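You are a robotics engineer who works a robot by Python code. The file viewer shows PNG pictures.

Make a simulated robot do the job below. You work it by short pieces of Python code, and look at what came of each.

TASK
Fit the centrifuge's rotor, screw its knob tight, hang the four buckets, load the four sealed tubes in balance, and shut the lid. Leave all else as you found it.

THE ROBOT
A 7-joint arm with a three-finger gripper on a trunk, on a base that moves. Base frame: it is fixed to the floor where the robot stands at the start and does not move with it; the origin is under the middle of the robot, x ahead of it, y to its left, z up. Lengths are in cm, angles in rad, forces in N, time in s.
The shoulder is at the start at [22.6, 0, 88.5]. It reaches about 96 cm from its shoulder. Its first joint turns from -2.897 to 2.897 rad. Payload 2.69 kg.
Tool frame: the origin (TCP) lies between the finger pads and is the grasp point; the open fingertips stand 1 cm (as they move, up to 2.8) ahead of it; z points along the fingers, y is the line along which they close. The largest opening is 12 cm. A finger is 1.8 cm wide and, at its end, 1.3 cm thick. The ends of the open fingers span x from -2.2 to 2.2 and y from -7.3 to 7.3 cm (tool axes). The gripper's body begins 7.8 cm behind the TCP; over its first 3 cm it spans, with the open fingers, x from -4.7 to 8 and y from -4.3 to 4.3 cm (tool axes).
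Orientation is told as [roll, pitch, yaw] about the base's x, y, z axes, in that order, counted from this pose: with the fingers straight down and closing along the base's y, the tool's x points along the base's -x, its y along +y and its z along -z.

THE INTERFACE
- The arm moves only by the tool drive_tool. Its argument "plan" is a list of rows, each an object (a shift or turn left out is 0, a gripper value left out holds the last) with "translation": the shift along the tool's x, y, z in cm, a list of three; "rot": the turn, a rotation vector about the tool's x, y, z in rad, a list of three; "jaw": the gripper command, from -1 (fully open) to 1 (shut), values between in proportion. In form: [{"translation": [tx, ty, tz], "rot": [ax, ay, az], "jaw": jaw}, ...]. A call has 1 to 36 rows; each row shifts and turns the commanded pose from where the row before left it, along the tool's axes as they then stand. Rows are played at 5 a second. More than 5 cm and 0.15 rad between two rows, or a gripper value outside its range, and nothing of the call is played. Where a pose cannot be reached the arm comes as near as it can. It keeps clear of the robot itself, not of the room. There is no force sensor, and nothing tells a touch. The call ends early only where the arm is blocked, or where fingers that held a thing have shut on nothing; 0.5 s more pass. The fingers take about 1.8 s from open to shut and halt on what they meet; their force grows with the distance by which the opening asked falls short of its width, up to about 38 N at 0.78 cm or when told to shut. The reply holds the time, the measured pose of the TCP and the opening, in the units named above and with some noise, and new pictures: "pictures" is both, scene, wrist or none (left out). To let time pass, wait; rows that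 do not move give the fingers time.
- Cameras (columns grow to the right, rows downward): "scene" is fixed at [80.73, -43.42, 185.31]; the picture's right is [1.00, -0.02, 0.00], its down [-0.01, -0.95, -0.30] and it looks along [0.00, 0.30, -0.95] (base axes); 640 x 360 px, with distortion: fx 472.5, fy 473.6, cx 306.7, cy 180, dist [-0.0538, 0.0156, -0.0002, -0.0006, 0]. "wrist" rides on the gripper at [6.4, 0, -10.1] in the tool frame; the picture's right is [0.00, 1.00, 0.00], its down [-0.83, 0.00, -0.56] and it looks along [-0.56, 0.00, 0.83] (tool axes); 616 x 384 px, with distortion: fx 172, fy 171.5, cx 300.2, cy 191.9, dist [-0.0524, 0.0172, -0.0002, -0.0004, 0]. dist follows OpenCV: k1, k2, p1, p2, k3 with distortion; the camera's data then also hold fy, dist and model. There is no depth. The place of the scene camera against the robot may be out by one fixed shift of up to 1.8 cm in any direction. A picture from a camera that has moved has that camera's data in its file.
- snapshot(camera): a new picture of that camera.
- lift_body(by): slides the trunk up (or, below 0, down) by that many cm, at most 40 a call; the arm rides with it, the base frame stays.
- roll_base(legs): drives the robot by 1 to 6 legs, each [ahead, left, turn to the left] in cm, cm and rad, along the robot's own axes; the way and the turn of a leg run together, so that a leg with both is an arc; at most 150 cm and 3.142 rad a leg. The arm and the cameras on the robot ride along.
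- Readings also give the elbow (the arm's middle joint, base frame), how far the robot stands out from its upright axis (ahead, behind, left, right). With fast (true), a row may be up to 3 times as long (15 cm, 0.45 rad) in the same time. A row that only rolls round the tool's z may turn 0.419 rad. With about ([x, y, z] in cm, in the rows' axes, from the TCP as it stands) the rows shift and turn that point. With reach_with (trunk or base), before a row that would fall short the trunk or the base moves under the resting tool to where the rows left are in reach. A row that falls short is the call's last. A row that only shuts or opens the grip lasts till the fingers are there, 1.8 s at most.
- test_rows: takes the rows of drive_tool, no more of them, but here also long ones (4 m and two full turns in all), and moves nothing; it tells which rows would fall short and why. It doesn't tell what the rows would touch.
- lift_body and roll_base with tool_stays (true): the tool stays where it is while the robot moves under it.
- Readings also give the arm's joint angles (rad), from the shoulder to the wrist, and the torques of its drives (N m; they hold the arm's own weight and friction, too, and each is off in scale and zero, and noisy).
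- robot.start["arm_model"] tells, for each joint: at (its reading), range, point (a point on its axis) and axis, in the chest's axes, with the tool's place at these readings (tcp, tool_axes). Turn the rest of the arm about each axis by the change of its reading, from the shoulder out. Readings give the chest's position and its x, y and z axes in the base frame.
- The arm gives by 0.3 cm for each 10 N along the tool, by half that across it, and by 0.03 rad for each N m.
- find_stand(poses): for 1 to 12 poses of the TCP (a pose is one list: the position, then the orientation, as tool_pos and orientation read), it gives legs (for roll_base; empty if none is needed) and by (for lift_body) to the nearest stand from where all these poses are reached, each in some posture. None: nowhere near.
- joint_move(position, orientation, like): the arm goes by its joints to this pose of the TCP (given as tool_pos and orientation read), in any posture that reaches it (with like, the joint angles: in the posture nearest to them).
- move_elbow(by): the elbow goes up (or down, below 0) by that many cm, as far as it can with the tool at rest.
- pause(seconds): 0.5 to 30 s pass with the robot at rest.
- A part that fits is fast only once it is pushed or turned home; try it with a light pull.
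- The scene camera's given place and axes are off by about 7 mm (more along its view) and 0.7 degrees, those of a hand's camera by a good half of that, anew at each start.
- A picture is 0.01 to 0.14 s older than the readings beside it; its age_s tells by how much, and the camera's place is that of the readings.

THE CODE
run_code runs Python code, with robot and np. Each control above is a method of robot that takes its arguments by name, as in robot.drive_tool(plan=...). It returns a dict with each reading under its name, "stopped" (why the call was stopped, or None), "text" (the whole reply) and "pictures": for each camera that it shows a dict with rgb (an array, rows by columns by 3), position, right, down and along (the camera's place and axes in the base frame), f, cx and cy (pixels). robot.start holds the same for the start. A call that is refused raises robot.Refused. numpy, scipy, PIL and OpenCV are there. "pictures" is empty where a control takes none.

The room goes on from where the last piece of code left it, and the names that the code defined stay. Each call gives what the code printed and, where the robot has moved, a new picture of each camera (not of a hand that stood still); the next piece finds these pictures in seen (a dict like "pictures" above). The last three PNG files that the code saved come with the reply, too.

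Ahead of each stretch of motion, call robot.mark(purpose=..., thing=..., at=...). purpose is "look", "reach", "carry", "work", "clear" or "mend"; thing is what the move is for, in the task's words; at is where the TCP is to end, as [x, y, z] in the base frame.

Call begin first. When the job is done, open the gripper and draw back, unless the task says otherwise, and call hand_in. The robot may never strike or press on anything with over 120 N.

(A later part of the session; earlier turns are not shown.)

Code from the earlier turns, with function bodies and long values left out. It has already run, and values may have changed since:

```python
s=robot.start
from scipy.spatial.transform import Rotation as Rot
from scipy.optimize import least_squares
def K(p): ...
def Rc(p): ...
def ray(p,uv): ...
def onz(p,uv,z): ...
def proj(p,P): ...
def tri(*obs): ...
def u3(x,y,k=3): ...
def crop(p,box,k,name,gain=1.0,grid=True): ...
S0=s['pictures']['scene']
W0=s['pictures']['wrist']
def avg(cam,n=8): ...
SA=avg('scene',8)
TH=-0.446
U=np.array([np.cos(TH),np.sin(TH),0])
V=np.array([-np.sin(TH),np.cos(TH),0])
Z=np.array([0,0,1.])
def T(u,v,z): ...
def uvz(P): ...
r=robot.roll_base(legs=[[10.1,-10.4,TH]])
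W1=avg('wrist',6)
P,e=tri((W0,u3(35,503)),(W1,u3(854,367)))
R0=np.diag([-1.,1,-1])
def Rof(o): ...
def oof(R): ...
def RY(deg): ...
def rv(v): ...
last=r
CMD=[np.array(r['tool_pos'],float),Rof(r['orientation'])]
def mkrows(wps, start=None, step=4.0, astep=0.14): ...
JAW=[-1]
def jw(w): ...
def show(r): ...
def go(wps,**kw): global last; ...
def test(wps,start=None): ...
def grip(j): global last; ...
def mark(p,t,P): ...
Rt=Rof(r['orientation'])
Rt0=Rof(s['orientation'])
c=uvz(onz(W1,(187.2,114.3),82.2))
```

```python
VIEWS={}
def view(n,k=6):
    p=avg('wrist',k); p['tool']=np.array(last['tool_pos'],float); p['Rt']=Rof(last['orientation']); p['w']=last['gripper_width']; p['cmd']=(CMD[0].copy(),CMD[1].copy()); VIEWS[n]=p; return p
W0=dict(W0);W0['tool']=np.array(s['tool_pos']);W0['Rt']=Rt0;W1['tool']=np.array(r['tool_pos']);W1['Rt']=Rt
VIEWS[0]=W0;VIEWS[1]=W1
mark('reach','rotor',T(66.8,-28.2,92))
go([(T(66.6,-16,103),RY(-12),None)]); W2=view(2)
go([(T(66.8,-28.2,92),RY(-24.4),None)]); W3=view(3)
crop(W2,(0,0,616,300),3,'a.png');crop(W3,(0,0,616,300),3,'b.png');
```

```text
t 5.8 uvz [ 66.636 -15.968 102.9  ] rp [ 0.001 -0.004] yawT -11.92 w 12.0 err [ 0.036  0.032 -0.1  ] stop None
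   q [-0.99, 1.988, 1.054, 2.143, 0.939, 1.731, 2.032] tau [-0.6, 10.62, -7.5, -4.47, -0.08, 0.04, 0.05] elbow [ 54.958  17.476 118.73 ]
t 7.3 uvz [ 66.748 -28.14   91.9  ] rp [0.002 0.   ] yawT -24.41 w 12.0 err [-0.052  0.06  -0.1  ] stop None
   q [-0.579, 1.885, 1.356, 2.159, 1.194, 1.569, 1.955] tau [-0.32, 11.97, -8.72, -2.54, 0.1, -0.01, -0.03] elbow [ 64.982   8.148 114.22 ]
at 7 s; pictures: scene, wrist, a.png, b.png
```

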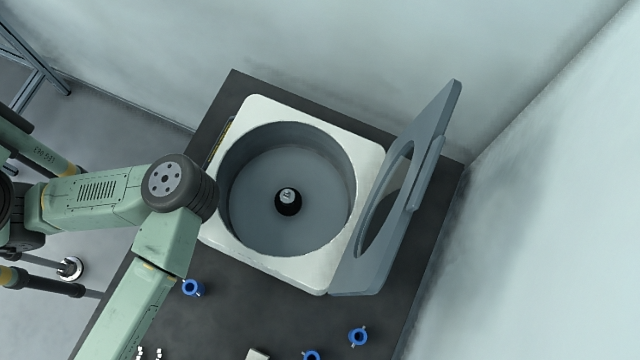

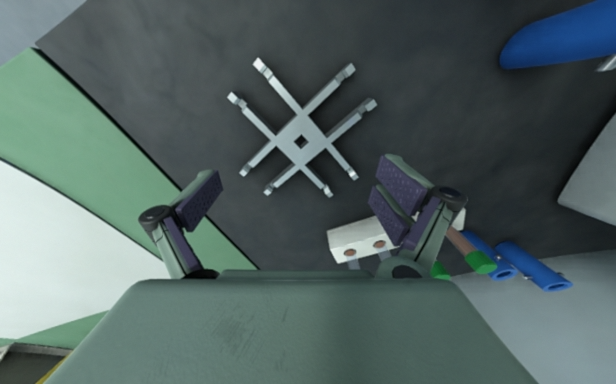

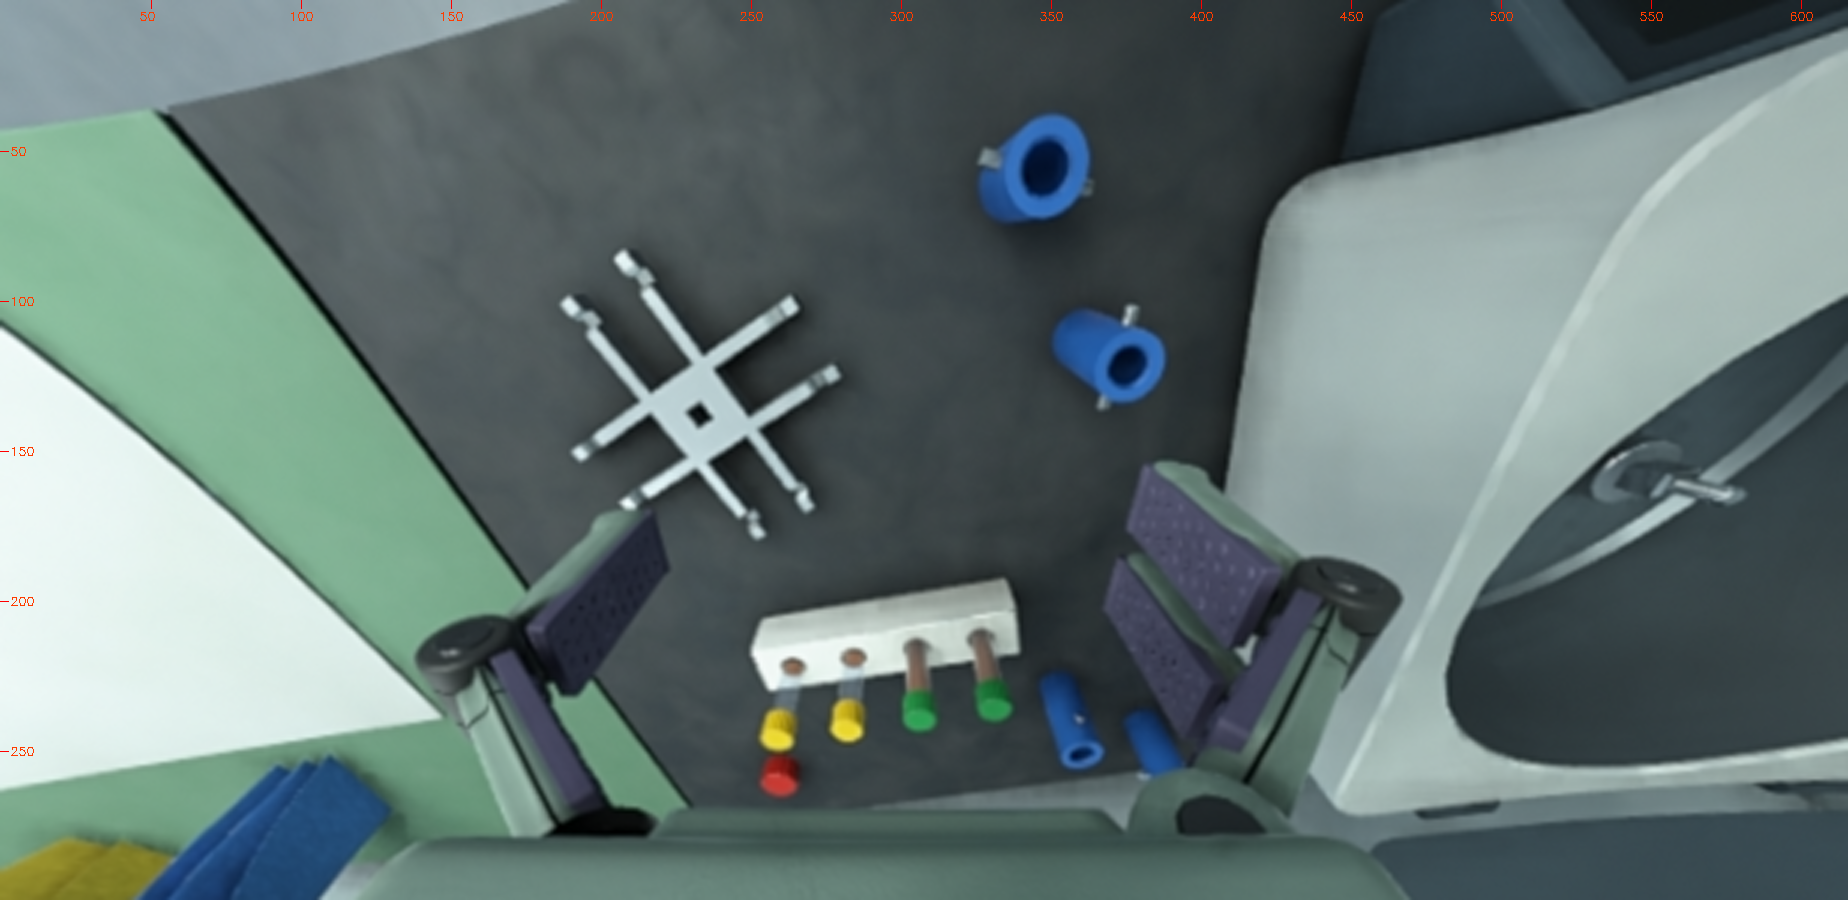

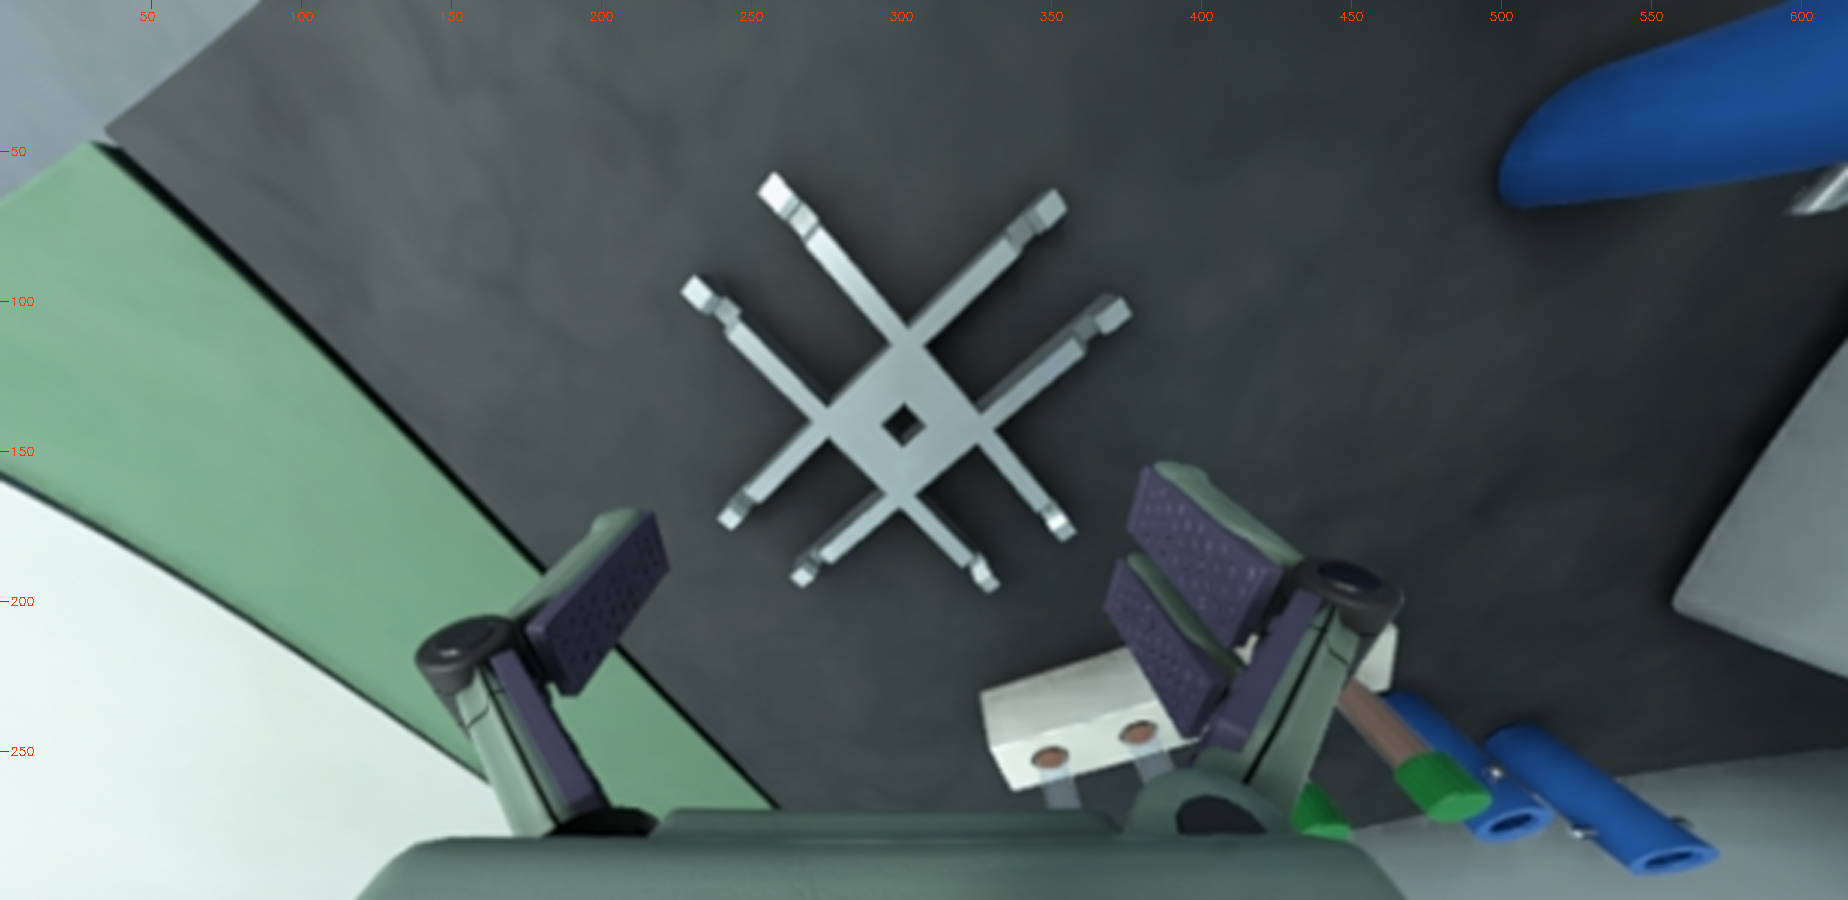

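```python
crop(W3,(220,50,385,205),8,'a.png',1.1);crop(W2,(180,75,290,185),10,'b.png');crop(W2,(520,135,595,185),16,'c.png',1.3);
```

```text
at 7 s; pictures: a.png, b.png, c.png
```

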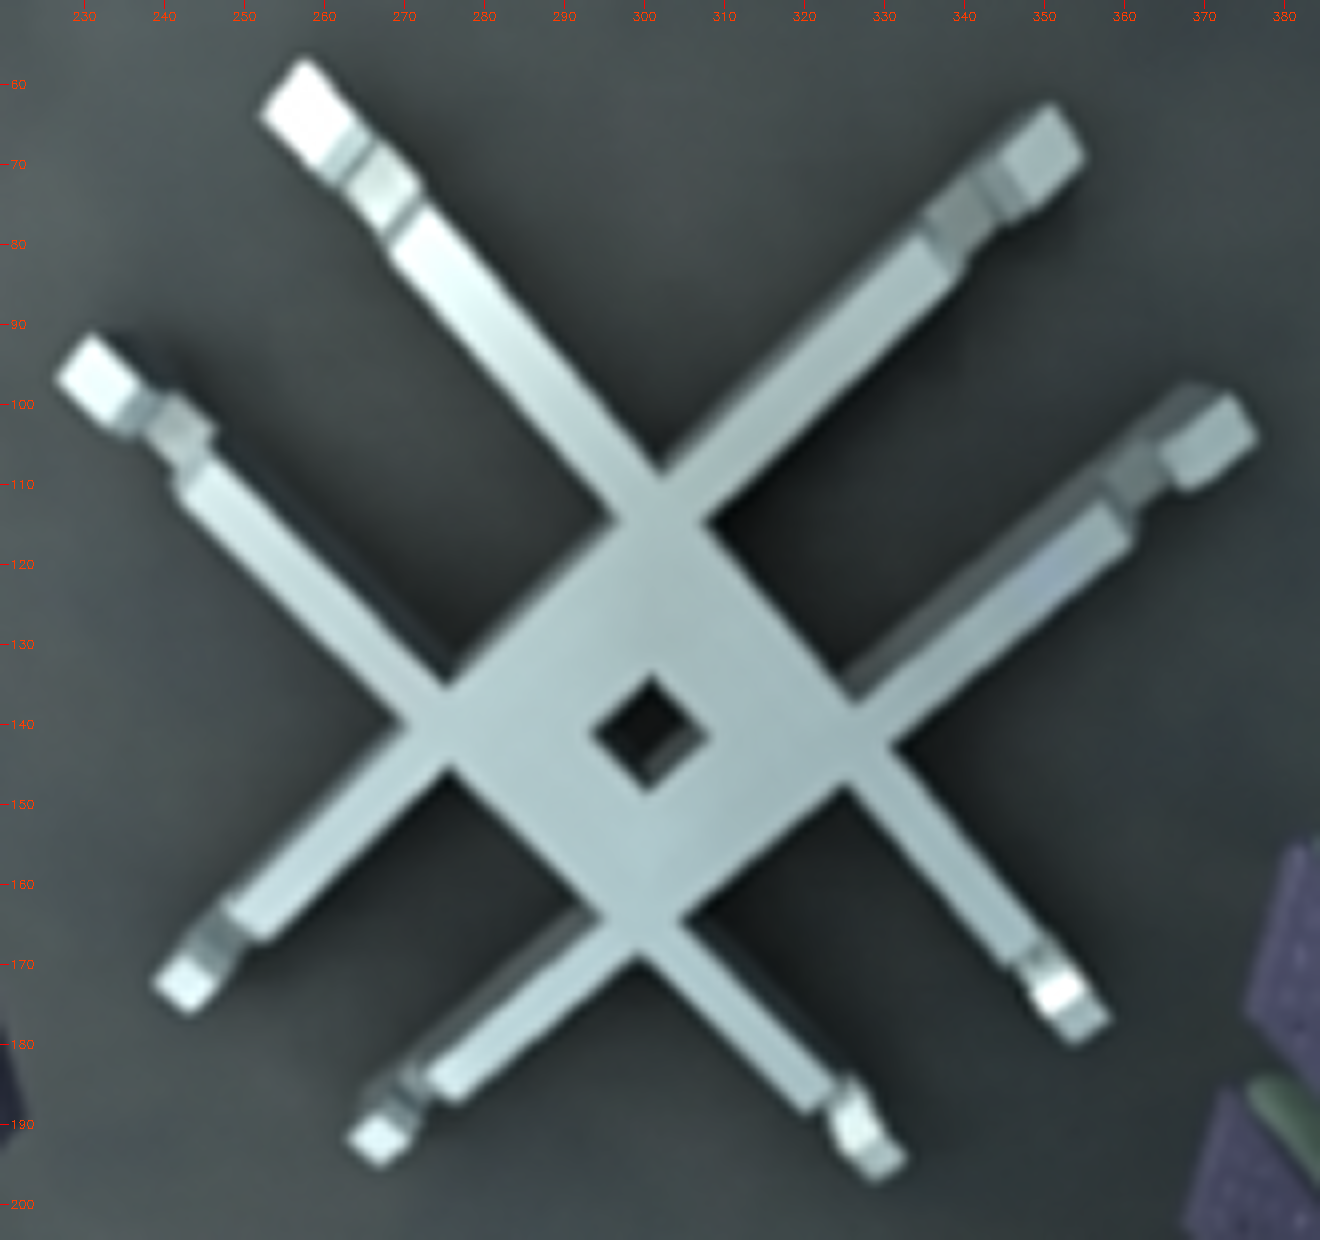

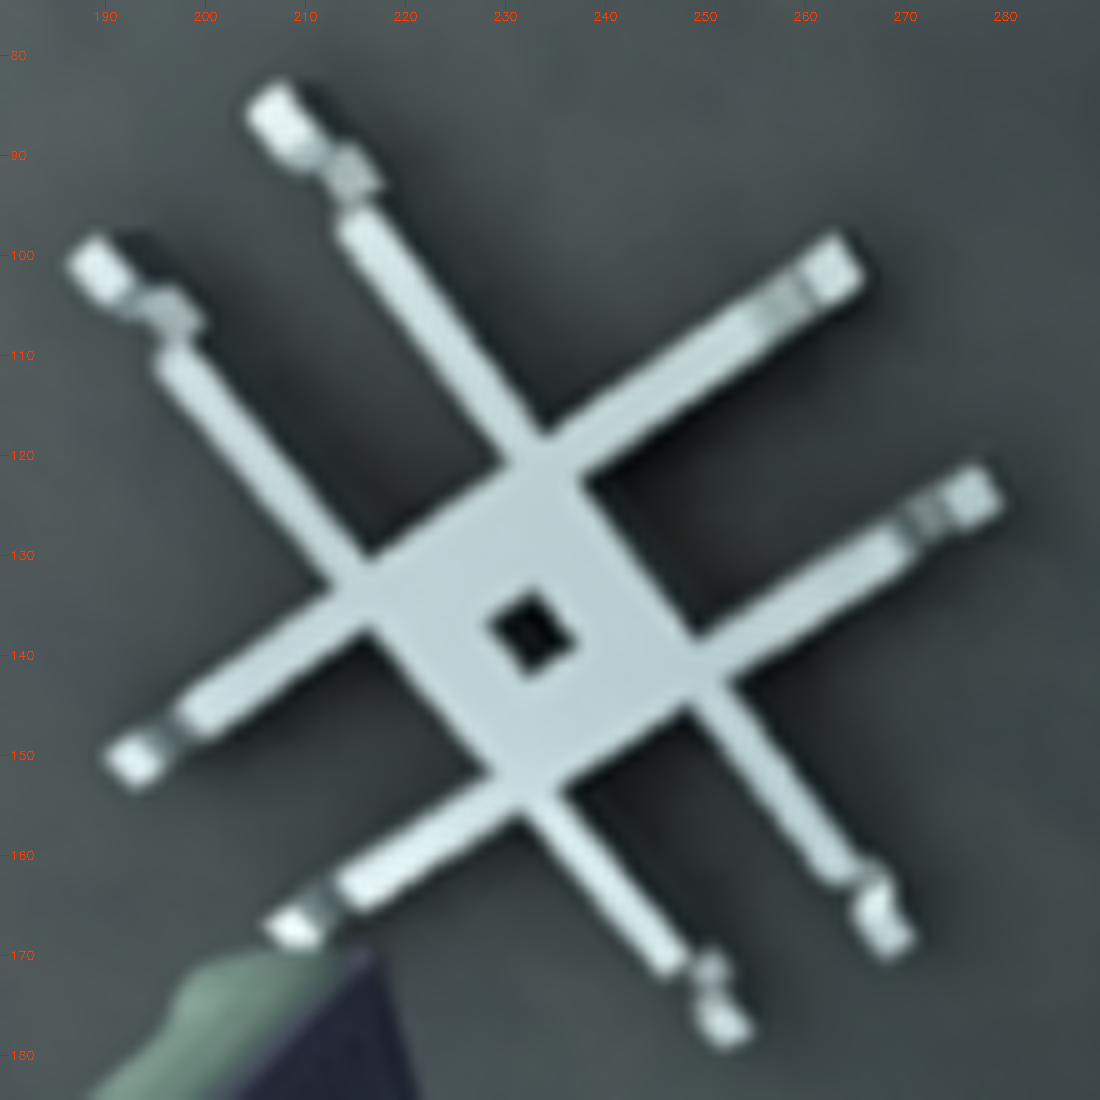

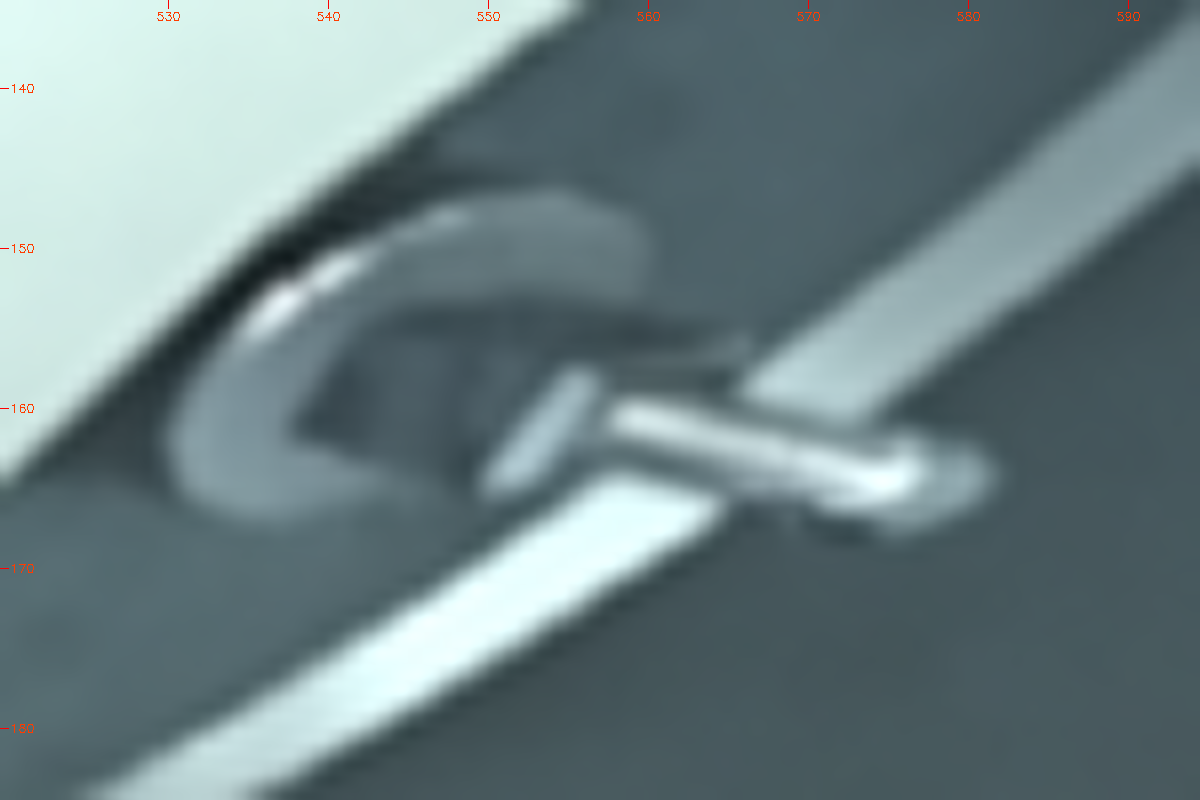

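```python
def cp(o,k,x,y): return (o[0]+(x+.5)/k-.5,o[1]+(y+.5)/k-.5)
# nominal mount (tool frame)
Ms=[(p['Rt'].T@(p['position']-p['tool']),Rot.from_matrix(p['Rt'].T@Rc(p))) for p in VIEWS.values()]
for m in Ms: print(m[0],m[1].as_rotvec())
MP=np.mean([m[0] for m in Ms],0); MR=Rot.concatenate([m[1] for m in Ms]).mean().as_matrix()
def toolcam(x=np.zeros(6)):
    p=dict(W3);R=MR@rv(x[3:]);p['position']=MP+x[:3];p['right'],p['down'],p['along']=R.T;return p
print(proj(toolcam(),[[2.2,6,1],[.4,6,1],[-.4,6,1],[-2.2,6,1],[.9,-6,1],[-.9,-6,1]]))
crop(W3,(355,145,475,260),9,'a.png',1.5);crop(W1,(130,155,240,260),9,'b.png',1.5);crop(W2,(240,185,400,275),9,'c.png',1.0);
```

```text
[  6.44    0.02  -10.204] [-0.46  -0.462  1.516]
[  6.348  -0.015 -10.134] [-0.464 -0.461  1.516]
[  6.358   0.057 -10.235] [-0.46  -0.46   1.517]
[  6.397   0.04  -10.32 ] [-0.461 -0.462  1.517]
[[386.888 152.322]
 [380.239 175.345]
 [377.56  184.499]
 [372.07  203.034]
 [217.281 168.565]
 [223.215 189.27 ]]
at 7 s; pictures: a.png, b.png, c.png
```

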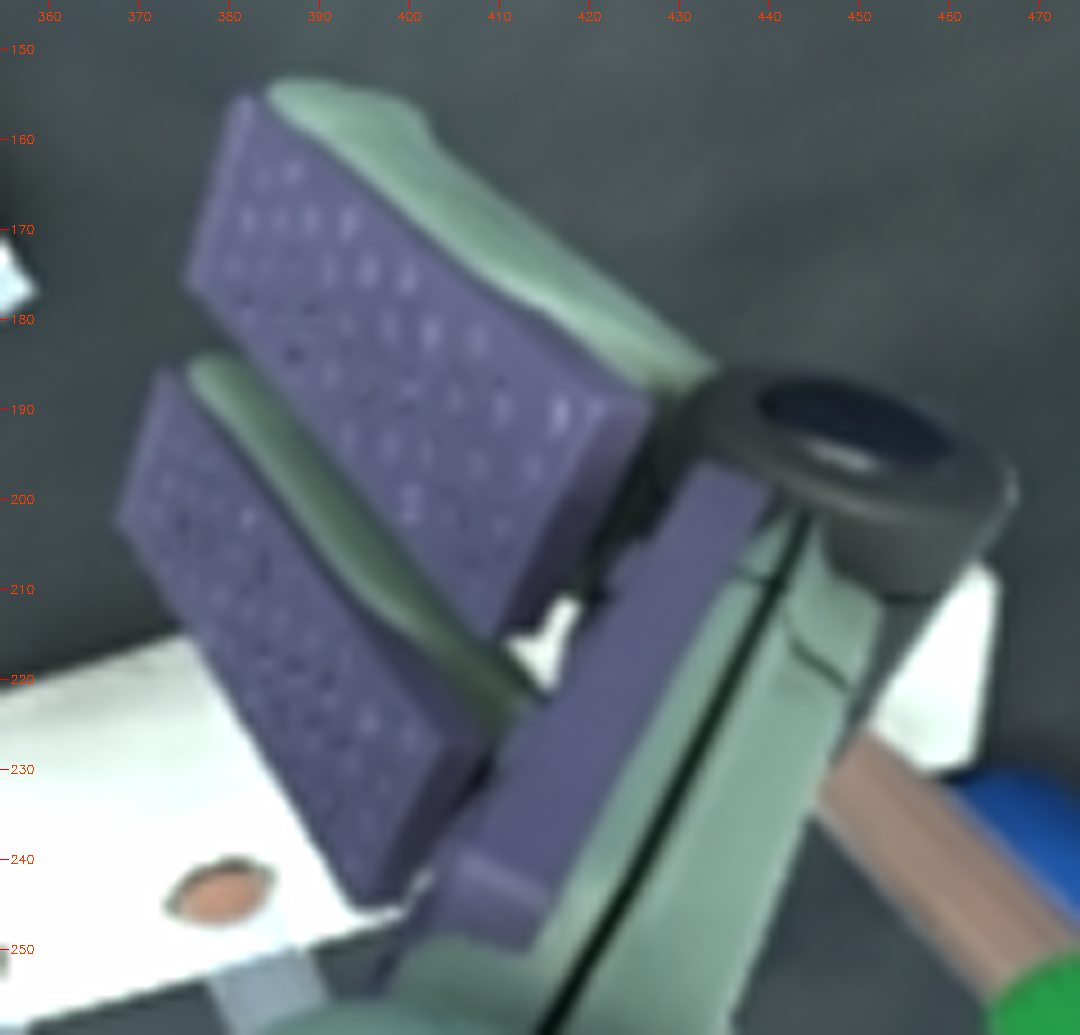

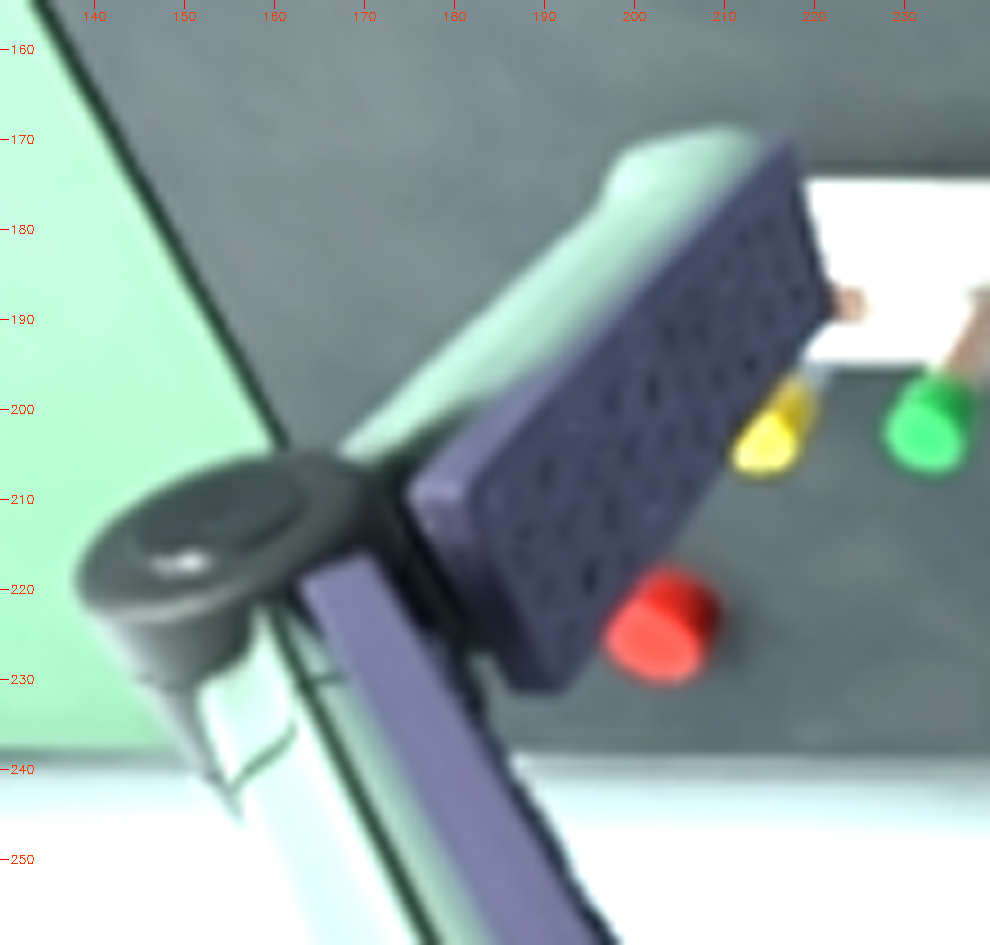

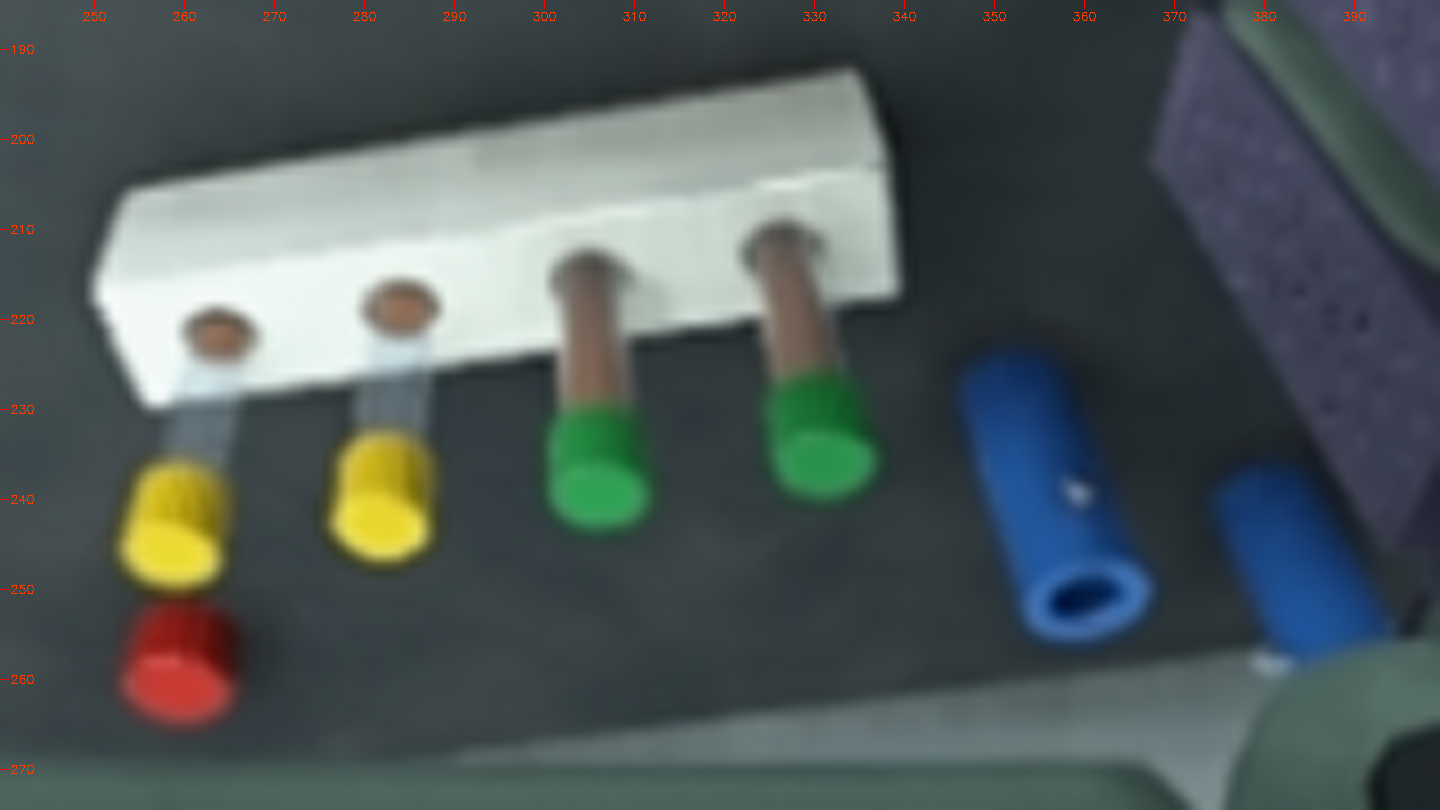

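```python
VIEWS['S']=SA
keys=['-b,b','-b,a','-a,b','-b,-b','-b,-a','-a,-b','b,b','a,b','b,a','b,-b','a,-b','b,-a','-h,h','-h,-h','h,h','h,-h',
'-L,b','-L,a','-L,-a','-L,-b','-b,L','-a,L','a,L','b,L','L,b','L,a','L,-a','L,-b','b,-L','a,-L','-a,-L','-b,-L']
RO={3:[cp((220,50),8,*q) for q in [(662,472),(615,519),(705,522),(405,724),(447,686),(449,765),(891,746),(856,704),(845,782),(639,953),(600,917),(680,919),(652,673),(590,733),(711,737),(648,794),(305,55),(258,114),(92,332),(54,379),(1053,101),(1087,157),(1229,391),(1260,437),(1113,1020),(1074,1047),(908,1158),(876,1184),(380,1169),(345,1140),(189,1017),(150,984)]],
2:[cp((180,75),10,*q) for q in [(545,435),(508,461),(580,481),(335,588),(370,558),(369,628),(730,682),(699,638),(689,707),(523,810),(494,772),(560,790),(535,586),(485,624),(580,644),(528,681)]],
1:[cp((140,55),10,*q) for q in [(499,445),(473,461),(525,486),(317,521),(347,512),(342,568),(632,672),(612,631),(601,681),(458,738),(434,694),(491,726),(481,560),(441,579),(514,618),(470,636)]]}
c2=lambda x,y:cp((240,185),9,x,y); c1=lambda x,y:cp((190,165),10,x,y)
OBS={'b1':{'S':(146.6,284.3),1:u3(792,222),2:u3(1046,166)},
'b2':{'S':(189.1,286.3),0:u3(35,503),1:u3(854,367),2:u3(1128,365)},
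'b3':{'S':(358.4,335.9),1:c1(1171,755),3:u3(1674,858)},
'b4':{'S':(311,357.8),1:c1(910,601),2:c2(1086,598),3:u3(1513,822)},
'rk1':{'S':(250.3,347.3),1:c1(766,171),2:c2(890,165)},
'rk2':{'S':(269.5,356),1:c1(783,303),2:c2(902,297),3:cp((355,145),9,975,765)},
'rk1b':{1:c1(787,101),2:c2(857,67)},
'rk3':{2:c2(90,290),3:u3(990,748)},'rk4':{2:c2(145,410),3:u3(1013,791)},'rk3b':{2:c2(125,190),3:u3(980,692)},
'g1':{1:c1(623,387),2:c2(825,463),3:u3(1456,801)},'g2':{1:c1(427,387),2:c2(600,496)},'y1':{1:c1(238,388),2:c2(381,527)},
'knob':{1:c1(127,615),2:c2(178,688)},
'tc':{'S':u3(698,206),0:u3(1120,535)},
'stud':{'S':(286.3,191.4),2:(578.2,164.8)},
}
FING=[((1.3,1,1,0),(380.2,154.7)),((1.3,-1,1,0),(375,175.8)),((-1.3,1,1,0),(372.2,185.3)),((-1.3,-1,1,0),(367.2,202.2)),((0,1,-1,0),(217.8,170.2)),((0,-1,-1,0),(222.5,189)),
((1.3,1,1,1),(420.6,188.2)),((1.3,-1,1,1),(407.8,215.5)),((-1.3,1,1,1),(403.7,226.5)),((-1.3,-1,1,1),(393.7,245.3)),((0,1,-1,1),(181.8,209)),((0,-1,-1,1),(191.7,231.3))]
def corr(p,x,d=np.zeros(6)):
    q=dict(p);R=Rot.from_matrix(Rc(p)).as_matrix();Rt=R@MR.T
    q['position']=p['position']+Rt@x[:3]+d[:3];R=rv(d[3:])@R@rv(x[3:]);q['right'],q['down'],q['along']=R.T;return q
def corrS(p,x):
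    q=dict(p);R=Rot.from_matrix(Rc(p)).as_matrix()@rv(x[3:]);q['position']=p['position']+x[:3];q['right'],q['down'],q['along']=R.T;return q
def rotorloc(a,b,h,L): return np.array([list(eval(k,dict(a=a,b=b,h=h,L=L)))+[0] for k in keys])
def BA(verbose=True):
    names=list(OBS);vs=[v for v in VIEWS if v!='S' and (v in RO or any(v in o for o in OBS.values()))]
    P0=[tri(*[(VIEWS[v],uv) for v,uv in OBS[n].items()])[0] for n in names]
    x0=np.r_[np.zeros(12),[66.7,-28.5,82,20.6,1.75,2.45,.65,8.3],[.83,6,1,6,-3],np.zeros(6*len(vs)),np.ravel(P0)]
    def cams(x):
        C={v:corr(VIEWS[v],x[:6],x[25+6*i:31+6*i]) for i,v in enumerate(vs)};C['S']=corrS(SA,x[6:12]);return C
    def f(x,pr=False):
        C=cams(x);res=[x[:3]/.25,x[3:6]/.005,x[6:9]/.9,x[9:12]/.009]
        for i,v in enumerate(vs):
            d=x[25+6*i:31+6*i];res+=[d[:3]/(.04 if v!=0 else .1),d[3:]/.001]
        ro=x[12:20];P=rotorloc(*ro[4:])@rv([0,0,TH+np.radians(ro[3])]).T+T(*ro[:3])
        for v,uv in RO.items():
            e=(proj(C[v],P[:len(uv)])-uv);res.append(e.ravel()/.5)
            if pr:print('rotor',v,e.mean(0),e.std())
        w,y0,z0,y1,z1=x[20:25]
        P=[[a+b*w,c*(y1 if d else y0),z1 if d else z0] for (a,b,c,d),_ in FING]
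        e=proj(toolcam(x[:6]),P)-[q for _,q in FING];res+=[e.ravel()/.7,[(y0-6)/.15,(z0-1)/.15,(y1-y0)/.1]]
        if pr:print('fing',e.std())
        PP=x[25+6*len(vs):].reshape(-1,3)
        for n,Pp in zip(names,PP):
            es=[proj(C[v],Pp)[0]-uv for v,uv in OBS[n].items()];res.append(np.ravel(es)/.35)
            if pr:print(n,uvz(Pp),np.ravel(es).round(1))
        return np.concatenate(res)
    o=least_squares(f,x0,loss='soft_l1',f_scale=2);sd=np.sqrt(np.diag(np.linalg.inv(o.jac.T@o.jac)))
    if verbose:f(o.x,True)
    print('mount',o.x[:6],sd[:6]);print('scene',o.x[6:12]);print('rotor',o.x[12:20],sd[12:20]);print('fing',o.x[20:25])
    return o.x,cams(o.x),dict(zip(names,o.x[25+6*len(vs):].reshape(-1,3)))
X,C,PT=BA()
```

```text
rotor 3 [0.004 0.011] 0.21708872885561936
rotor 2 [-0.006 -0.027] 0.19476862052203534
rotor 1 [0.01  0.009] 0.28256759946695736
fing 0.43041944759544193
b1 [58.929 -8.592 89.402] [ 0.2 -0.1 -0.2 -0.   0.  -0. ]
b2 [66.832 -5.376 89.253] [ 0.4 -0.1 -0.1  0.1  0.  -0.2 -0.1 -0.1]
b3 [100.879  -0.144  89.251] [-0.1 -0.6 -0.   0.2 -0.2  0.2]
b4 [94.266 -7.657 89.236] [ 0.   0.2  0.  -0.2  0.1 -0.   0.1  0. ]
rk1 [ 82.551 -10.995  85.592] [-0.2  0.1  0.3  0.3 -0.1 -0.1]
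rk2 [ 86.757 -10.982  85.607] [-0.2  0.6  0.2  0.4  0.1  0.3  0.1 -0.5]
rk1b [ 82.355 -11.07   81.897] [-0.  0.  0. -0.]
rk3 [ 82.33  -29.966  85.771] [-0.   0.1  0.  -0. ]
rk4 [ 86.37  -30.011  85.808] [ 0.1 -0.1 -0.1  0.1]
rk3b [ 82.333 -29.976  81.912] [-0.  0.  0. -0.]
g1 [ 84.615 -13.64   92.071] [ 0.1  0.   0.  -0.3 -0.   0.2]
g2 [ 84.452 -18.223  92.294] [ 0. -0. -0.  0.]
y1 [ 84.608 -22.849  92.167] [ 0. -0. -0.  0.]
knob [100.718 -34.66   83.651] [ 0.1 -0.  -0.   0. ]
tc [49.081 45.467 81.101] [-0.  0.  0.  0.]
stud [76.634 19.291 93.211] [-0.1 -0.2 -0.   0.1]
mount [ 0.198  0.122 -0.266  0.003  0.005  0.002] [0.077 0.034 0.174 0.003 0.002 0.001]
scene [-0.064  1.331 -0.811 -0.     0.006  0.005]
rotor [ 66.279 -27.57   83.342  18.24    1.592   2.404   0.601   8.332] [0.104 0.067 0.24  0.148 0.016 0.018 0.016 0.064]
fing [ 0.853  5.964  1.064  6.131 -3.512]
at 7 s; pictures: none, as the robot has not moved
```

```python
Rg=RY(X[15]-45); Pg=T(X[12],X[13],83.9)+0.65*Rg[:,1]
mark('reach','rotor',Pg)
go([(Pg+3*Z,Rg,None,3),(Pg,Rg,None,1.5)]); W4=view(4)
crop(W4,(130,10,480,275),5,'a.png',1.1);
```

```text
t 8.7 uvz [ 66.513 -27.     83.96 ] rp [-0.001 -0.001] yawT -26.64 w 12.0 err [-0.059 -0.01   0.06 ] stop None
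   q [-0.599, 1.787, 1.527, 2.244, 1.375, 1.47, 1.965] tau [-0.66, 13.54, -8.94, -1.28, -0.05, 0.13, 0.0] elbow [ 65.752   8.97  110.7  ]
at 9 s; pictures: scene, wrist, a.png
```

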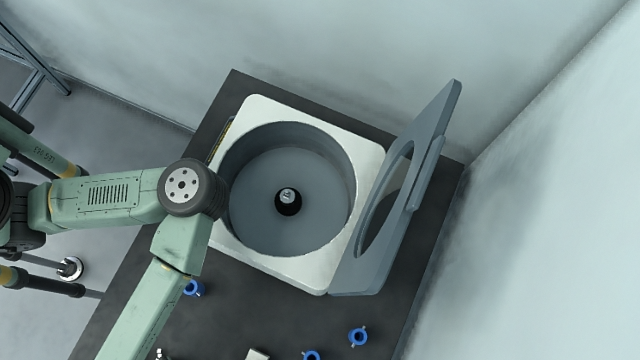

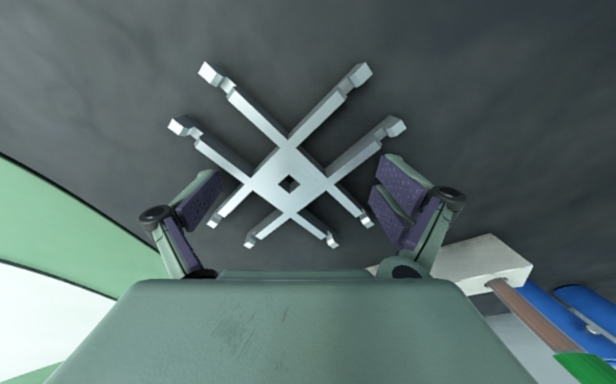

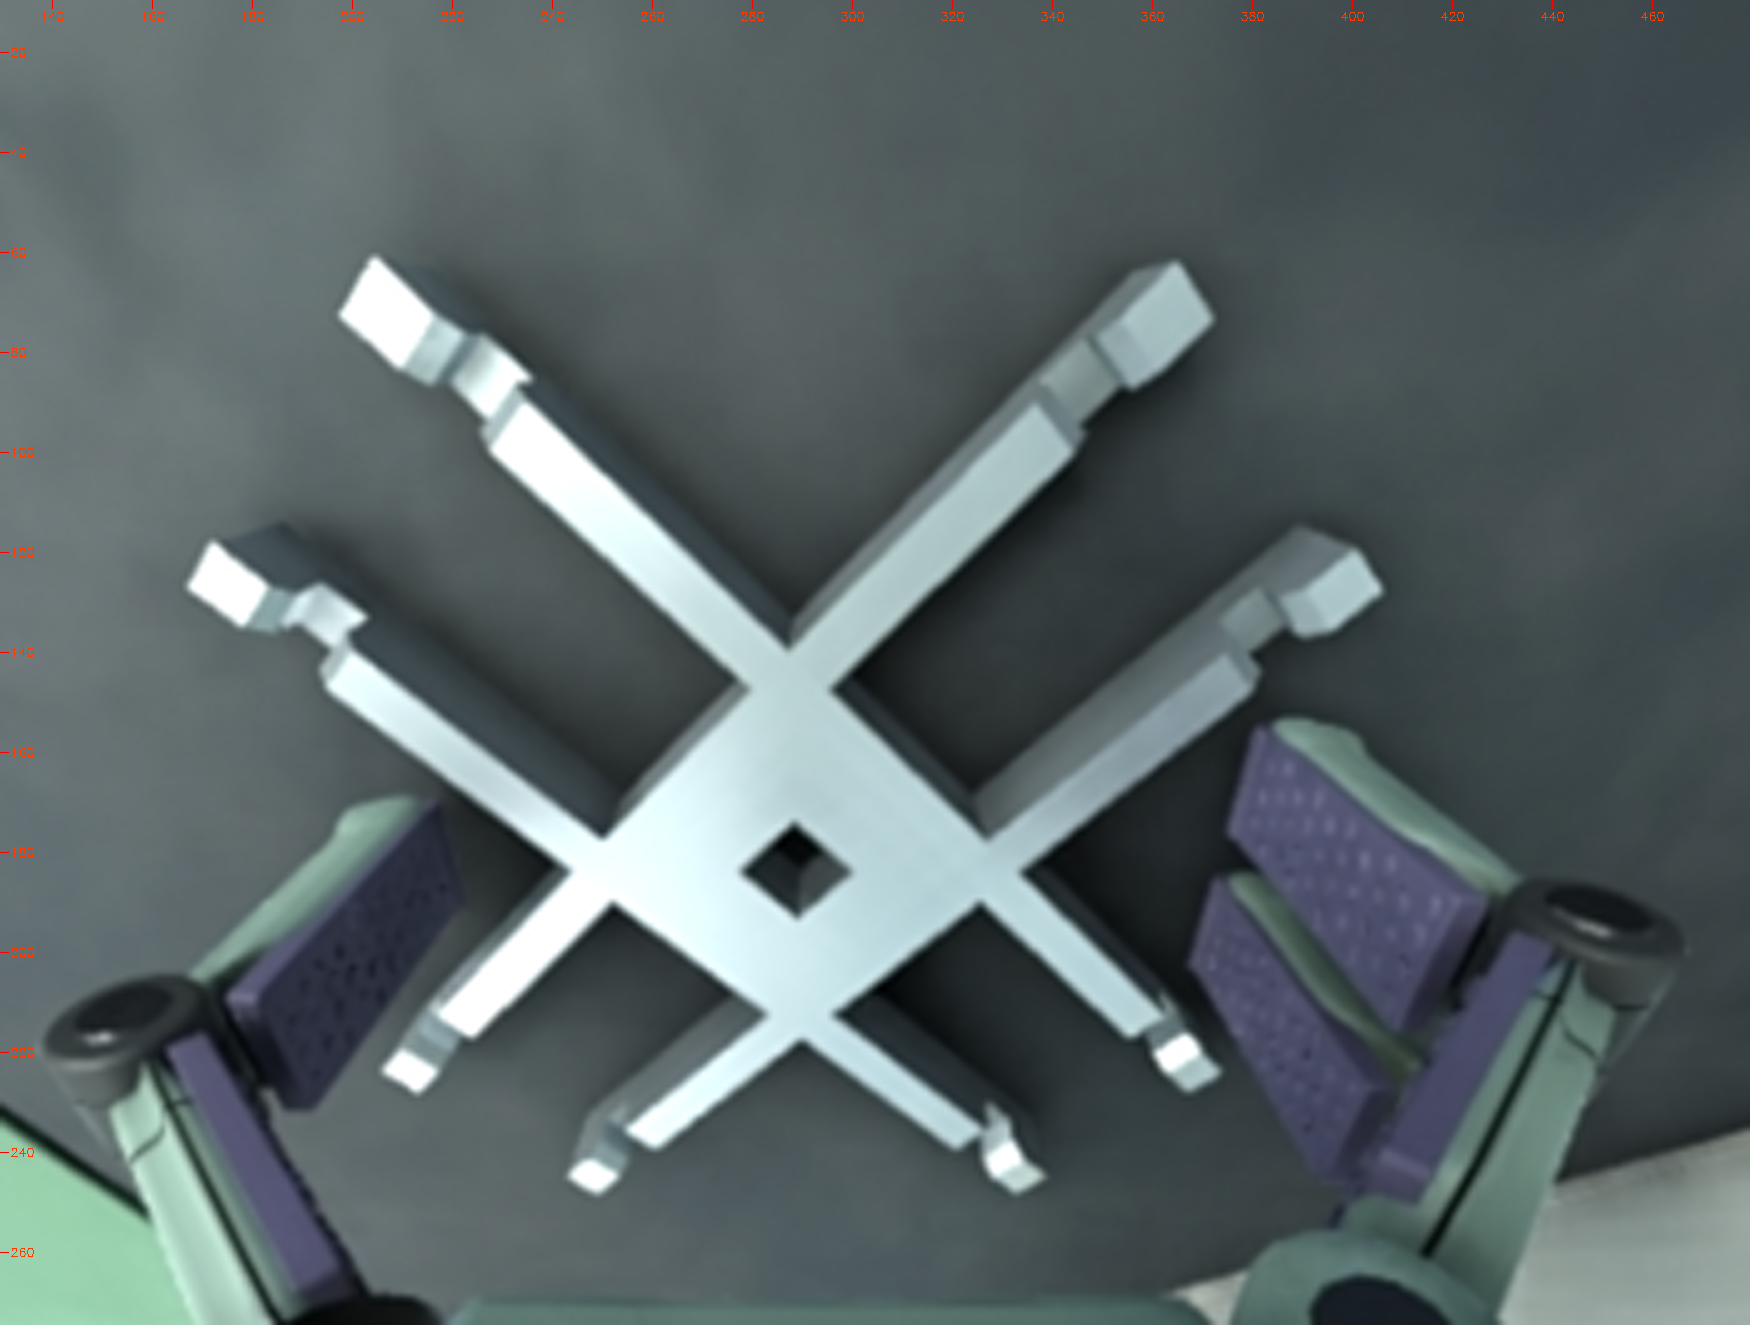

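```python
c4=lambda x,y:cp((130,10),5,x,y)
RO[4]=[c4(*q) for q in [(789,650),(750,688),(831,689),(571,871),(605,839),(612,905),(1023,872),(987,839),(981,905),(802,1039),(768,1015),(833,1014),(794,822),(739,871),(853,872),(797,918),(374,255),(338,315),(213,540),(186,586),(1177,260),(1215,318),(1356,548),(1385,592),(1222,1073),(1190,1093),(1047,1176),(1016,1194),(598,1195),(566,1176),(416,1094),(381,1072)]]
OBS['rk1'][4]=(533.5,265.3);OBS['rk1b'][4]=(490,232.7)
X,C,PT=BA()
def rloc(P): return rv([0,0,TH+np.radians(X[15])]).T@(P-T(*X[12:15]))
def rwor(p): return rv([0,0,TH+np.radians(X[15])])@np.array(p)+T(*X[12:15])
for q in [(434,316),(396,367),(525,399),(489,448),(1034,398),(1073,448),(1119,318),(1158,371),(1226,652),(1256,688),(1302,596),(1332,631)]: print(rloc(onz(C[4],c4(*q),X[14])))
def onplane(p,uv,P0,n):
    o,d=ray(p,uv);return o+d*((P0-o)@n)/(d@n)
e1=rwor([1,0,0])-rwor([0,0,0]);e2=rwor([0,1,0])-rwor([0,0,0])
print('side',[rloc(onplane(C[4],c4(*q),rwor([X[16],0,0]),e1)) for q in [(1301,524),(973,797),(1264,587),(1222,621),(1280,602)]])
print('side',[rloc(onplane(C[4],c4(*q),rwor([0,-X[16],0]),e2)) for q in [(285,522),(324,584),(367,618),(292,594)]])
print('in tool',W4['Rt'].T@(T(*X[12:15])-W4['tool']), CMD[1].T@(T(*X[12:15])-CMD[0]))
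```

```text
rotor 3 [0.025 0.02 ] 0.21344991145393766
rotor 2 [ 0.036 -0.048] 0.24179773702664
rotor 1 [ 0.032 -0.011] 0.3060449358692969
rotor 4 [-0.023  0.007] 0.27292519112476993
fing 0.42733891885919045
b1 [59.006 -8.571 89.366] [ 0.2 -0.1 -0.2 -0.1  0.  -0. ]
b2 [66.91  -5.34  89.208] [ 0.5 -0.1 -0.1  0.1  0.1 -0.3 -0.2 -0.1]
b3 [100.937  -0.079  89.349] [-0.1 -0.6  0.   0.2 -0.2  0.2]
b4 [94.339 -7.599 89.305] [ 0.   0.2  0.1 -0.2  0.1 -0.1  0.   0. ]
rk1 [ 82.635 -10.957  85.686] [-0.2  0.1  0.2  0.4 -0.1  0.1  0.  -0.1]
rk2 [ 86.843 -10.93   85.646] [-0.2  0.6  0.2  0.3  0.1  0.3  0.1 -0.5]
rk1b [ 82.57  -11.056  81.818] [-0.1  0.2 -0.2  0.2  0.1 -0.2]
rk3 [ 82.448 -29.932  85.77 ] [-0.1  0.1  0.  -0.1]
rk4 [ 86.482 -29.969  85.826] [ 0.1 -0.1 -0.   0.1]
rk3b [ 82.47  -29.941  81.899] [-0.   0.1  0.  -0.1]
g1 [ 84.683 -13.596  92.104] [ 0.   0.   0.1 -0.3 -0.   0.2]
g2 [ 84.54  -18.185  92.305] [ 0. -0. -0.  0.]
y1 [ 84.704 -22.814  92.17 ] [-0.  0.  0. -0.]
knob [100.824 -34.584  83.708] [ 0. -0. -0.  0.]
tc [49.115 45.486 81.164] [ 0. -0. -0. -0.]
stud [76.675 19.329 93.26 ] [-0.1 -0.2 -0.   0.1]
mount [ 0.208  0.095 -0.226  0.     0.007  0.002] [0.074 0.029 0.169 0.002 0.002 0.001]
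scene [-0.086  1.281 -0.785  0.     0.006  0.004]
rotor [ 66.402 -27.557  83.232  18.322   1.617   2.405   0.604   8.366] [0.087 0.052 0.194 0.118 0.011 0.014 0.011 0.046]
fing [ 0.853  5.948  1.054  6.122 -3.499]
[-7.617  2.345  0.   ]
[-7.667  1.627  0.   ]
[-6.46   2.376  0.   ]
[-6.472  1.661  0.   ]
[-2.424  6.464  0.   ]
[-1.705  6.472  0.   ]
[-2.383  7.61   0.   ]
[-1.668  7.633  0.   ]
[1.644 6.474 0.   ]
[2.36  6.509 0.   ]
[1.698 7.571 0.   ]
[2.38  7.638 0.   ]
side [array([ 1.617,  8.367, -1.528]), array([ 1.617,  2.373, -1.5  ]), array([ 1.617,  7.403, -0.728]), array([ 1.617,  6.744, -0.734]), array([ 1.617,  7.344, -0.095])]
side [array([-8.3  , -1.617, -1.533]), array([-7.335, -1.617, -0.851]), array([-6.685, -1.617, -0.848]), array([-7.391, -1.617, -0.14 ])]
in tool [-0.15  -0.547  0.728] [-0.104 -0.583  0.668]
at 9 s; pictures: none, as the robot has not moved
```

```python
Pg2=Pg+Rg@np.array([-.1,.07,.08])
go([(Pg2,Rg,jw(11.2))]); grip(1); W5=view(5)
mark('carry','rotor',Pg2+Z*8)
go([(Pg2+Z*1,Rg,None),(Pg2+Z*8,Rg,None,3)]); W6=view(6)
crop(W5,(130,10,480,275),3,'b.png',1.1);crop(W6,(130,10,480,275),5,'a.png',1.1);
```

```text
t 9.3 uvz [ 66.872 -26.939  83.87 ] rp [-0.001  0.001] yawT -26.64 w 11.2 err [0.179 0.033 0.05 ] stop None
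   q [-0.602, 1.785, 1.529, 2.241, 1.377, 1.47, 1.97] tau [-0.14, 13.27, -8.63, -1.21, -0.02, 0.09, -0.04] elbow [ 65.574   9.018 110.25 ]
t 10.7 uvz [ 66.802 -26.84   84.01 ] rp [-0.001 -0.001] yawT -26.64 w 9.73 err [0.109 0.133 0.19 ] stop None
   q [-0.602, 1.787, 1.527, 2.241, 1.375, 1.471, 1.972] tau [0.22, 12.8, -7.92, -1.48, 0.06, -0.08, 0.01] elbow [ 65.777   9.359 110.34 ]
t 12.0 uvz [ 66.864 -26.899  91.9  ] rp [-0.001  0.001] yawT -26.64 w 9.73 err [0.171 0.074 0.08 ] stop None
   q [-0.618, 1.869, 1.342, 2.182, 1.197, 1.58, 2.007] tau [0.34, 12.67, -8.97, -2.95, 0.04, -0.03, -0.01] elbow [ 64.469   9.244 113.89 ]
at 12 s; pictures: scene, wrist, b.png, a.png
```

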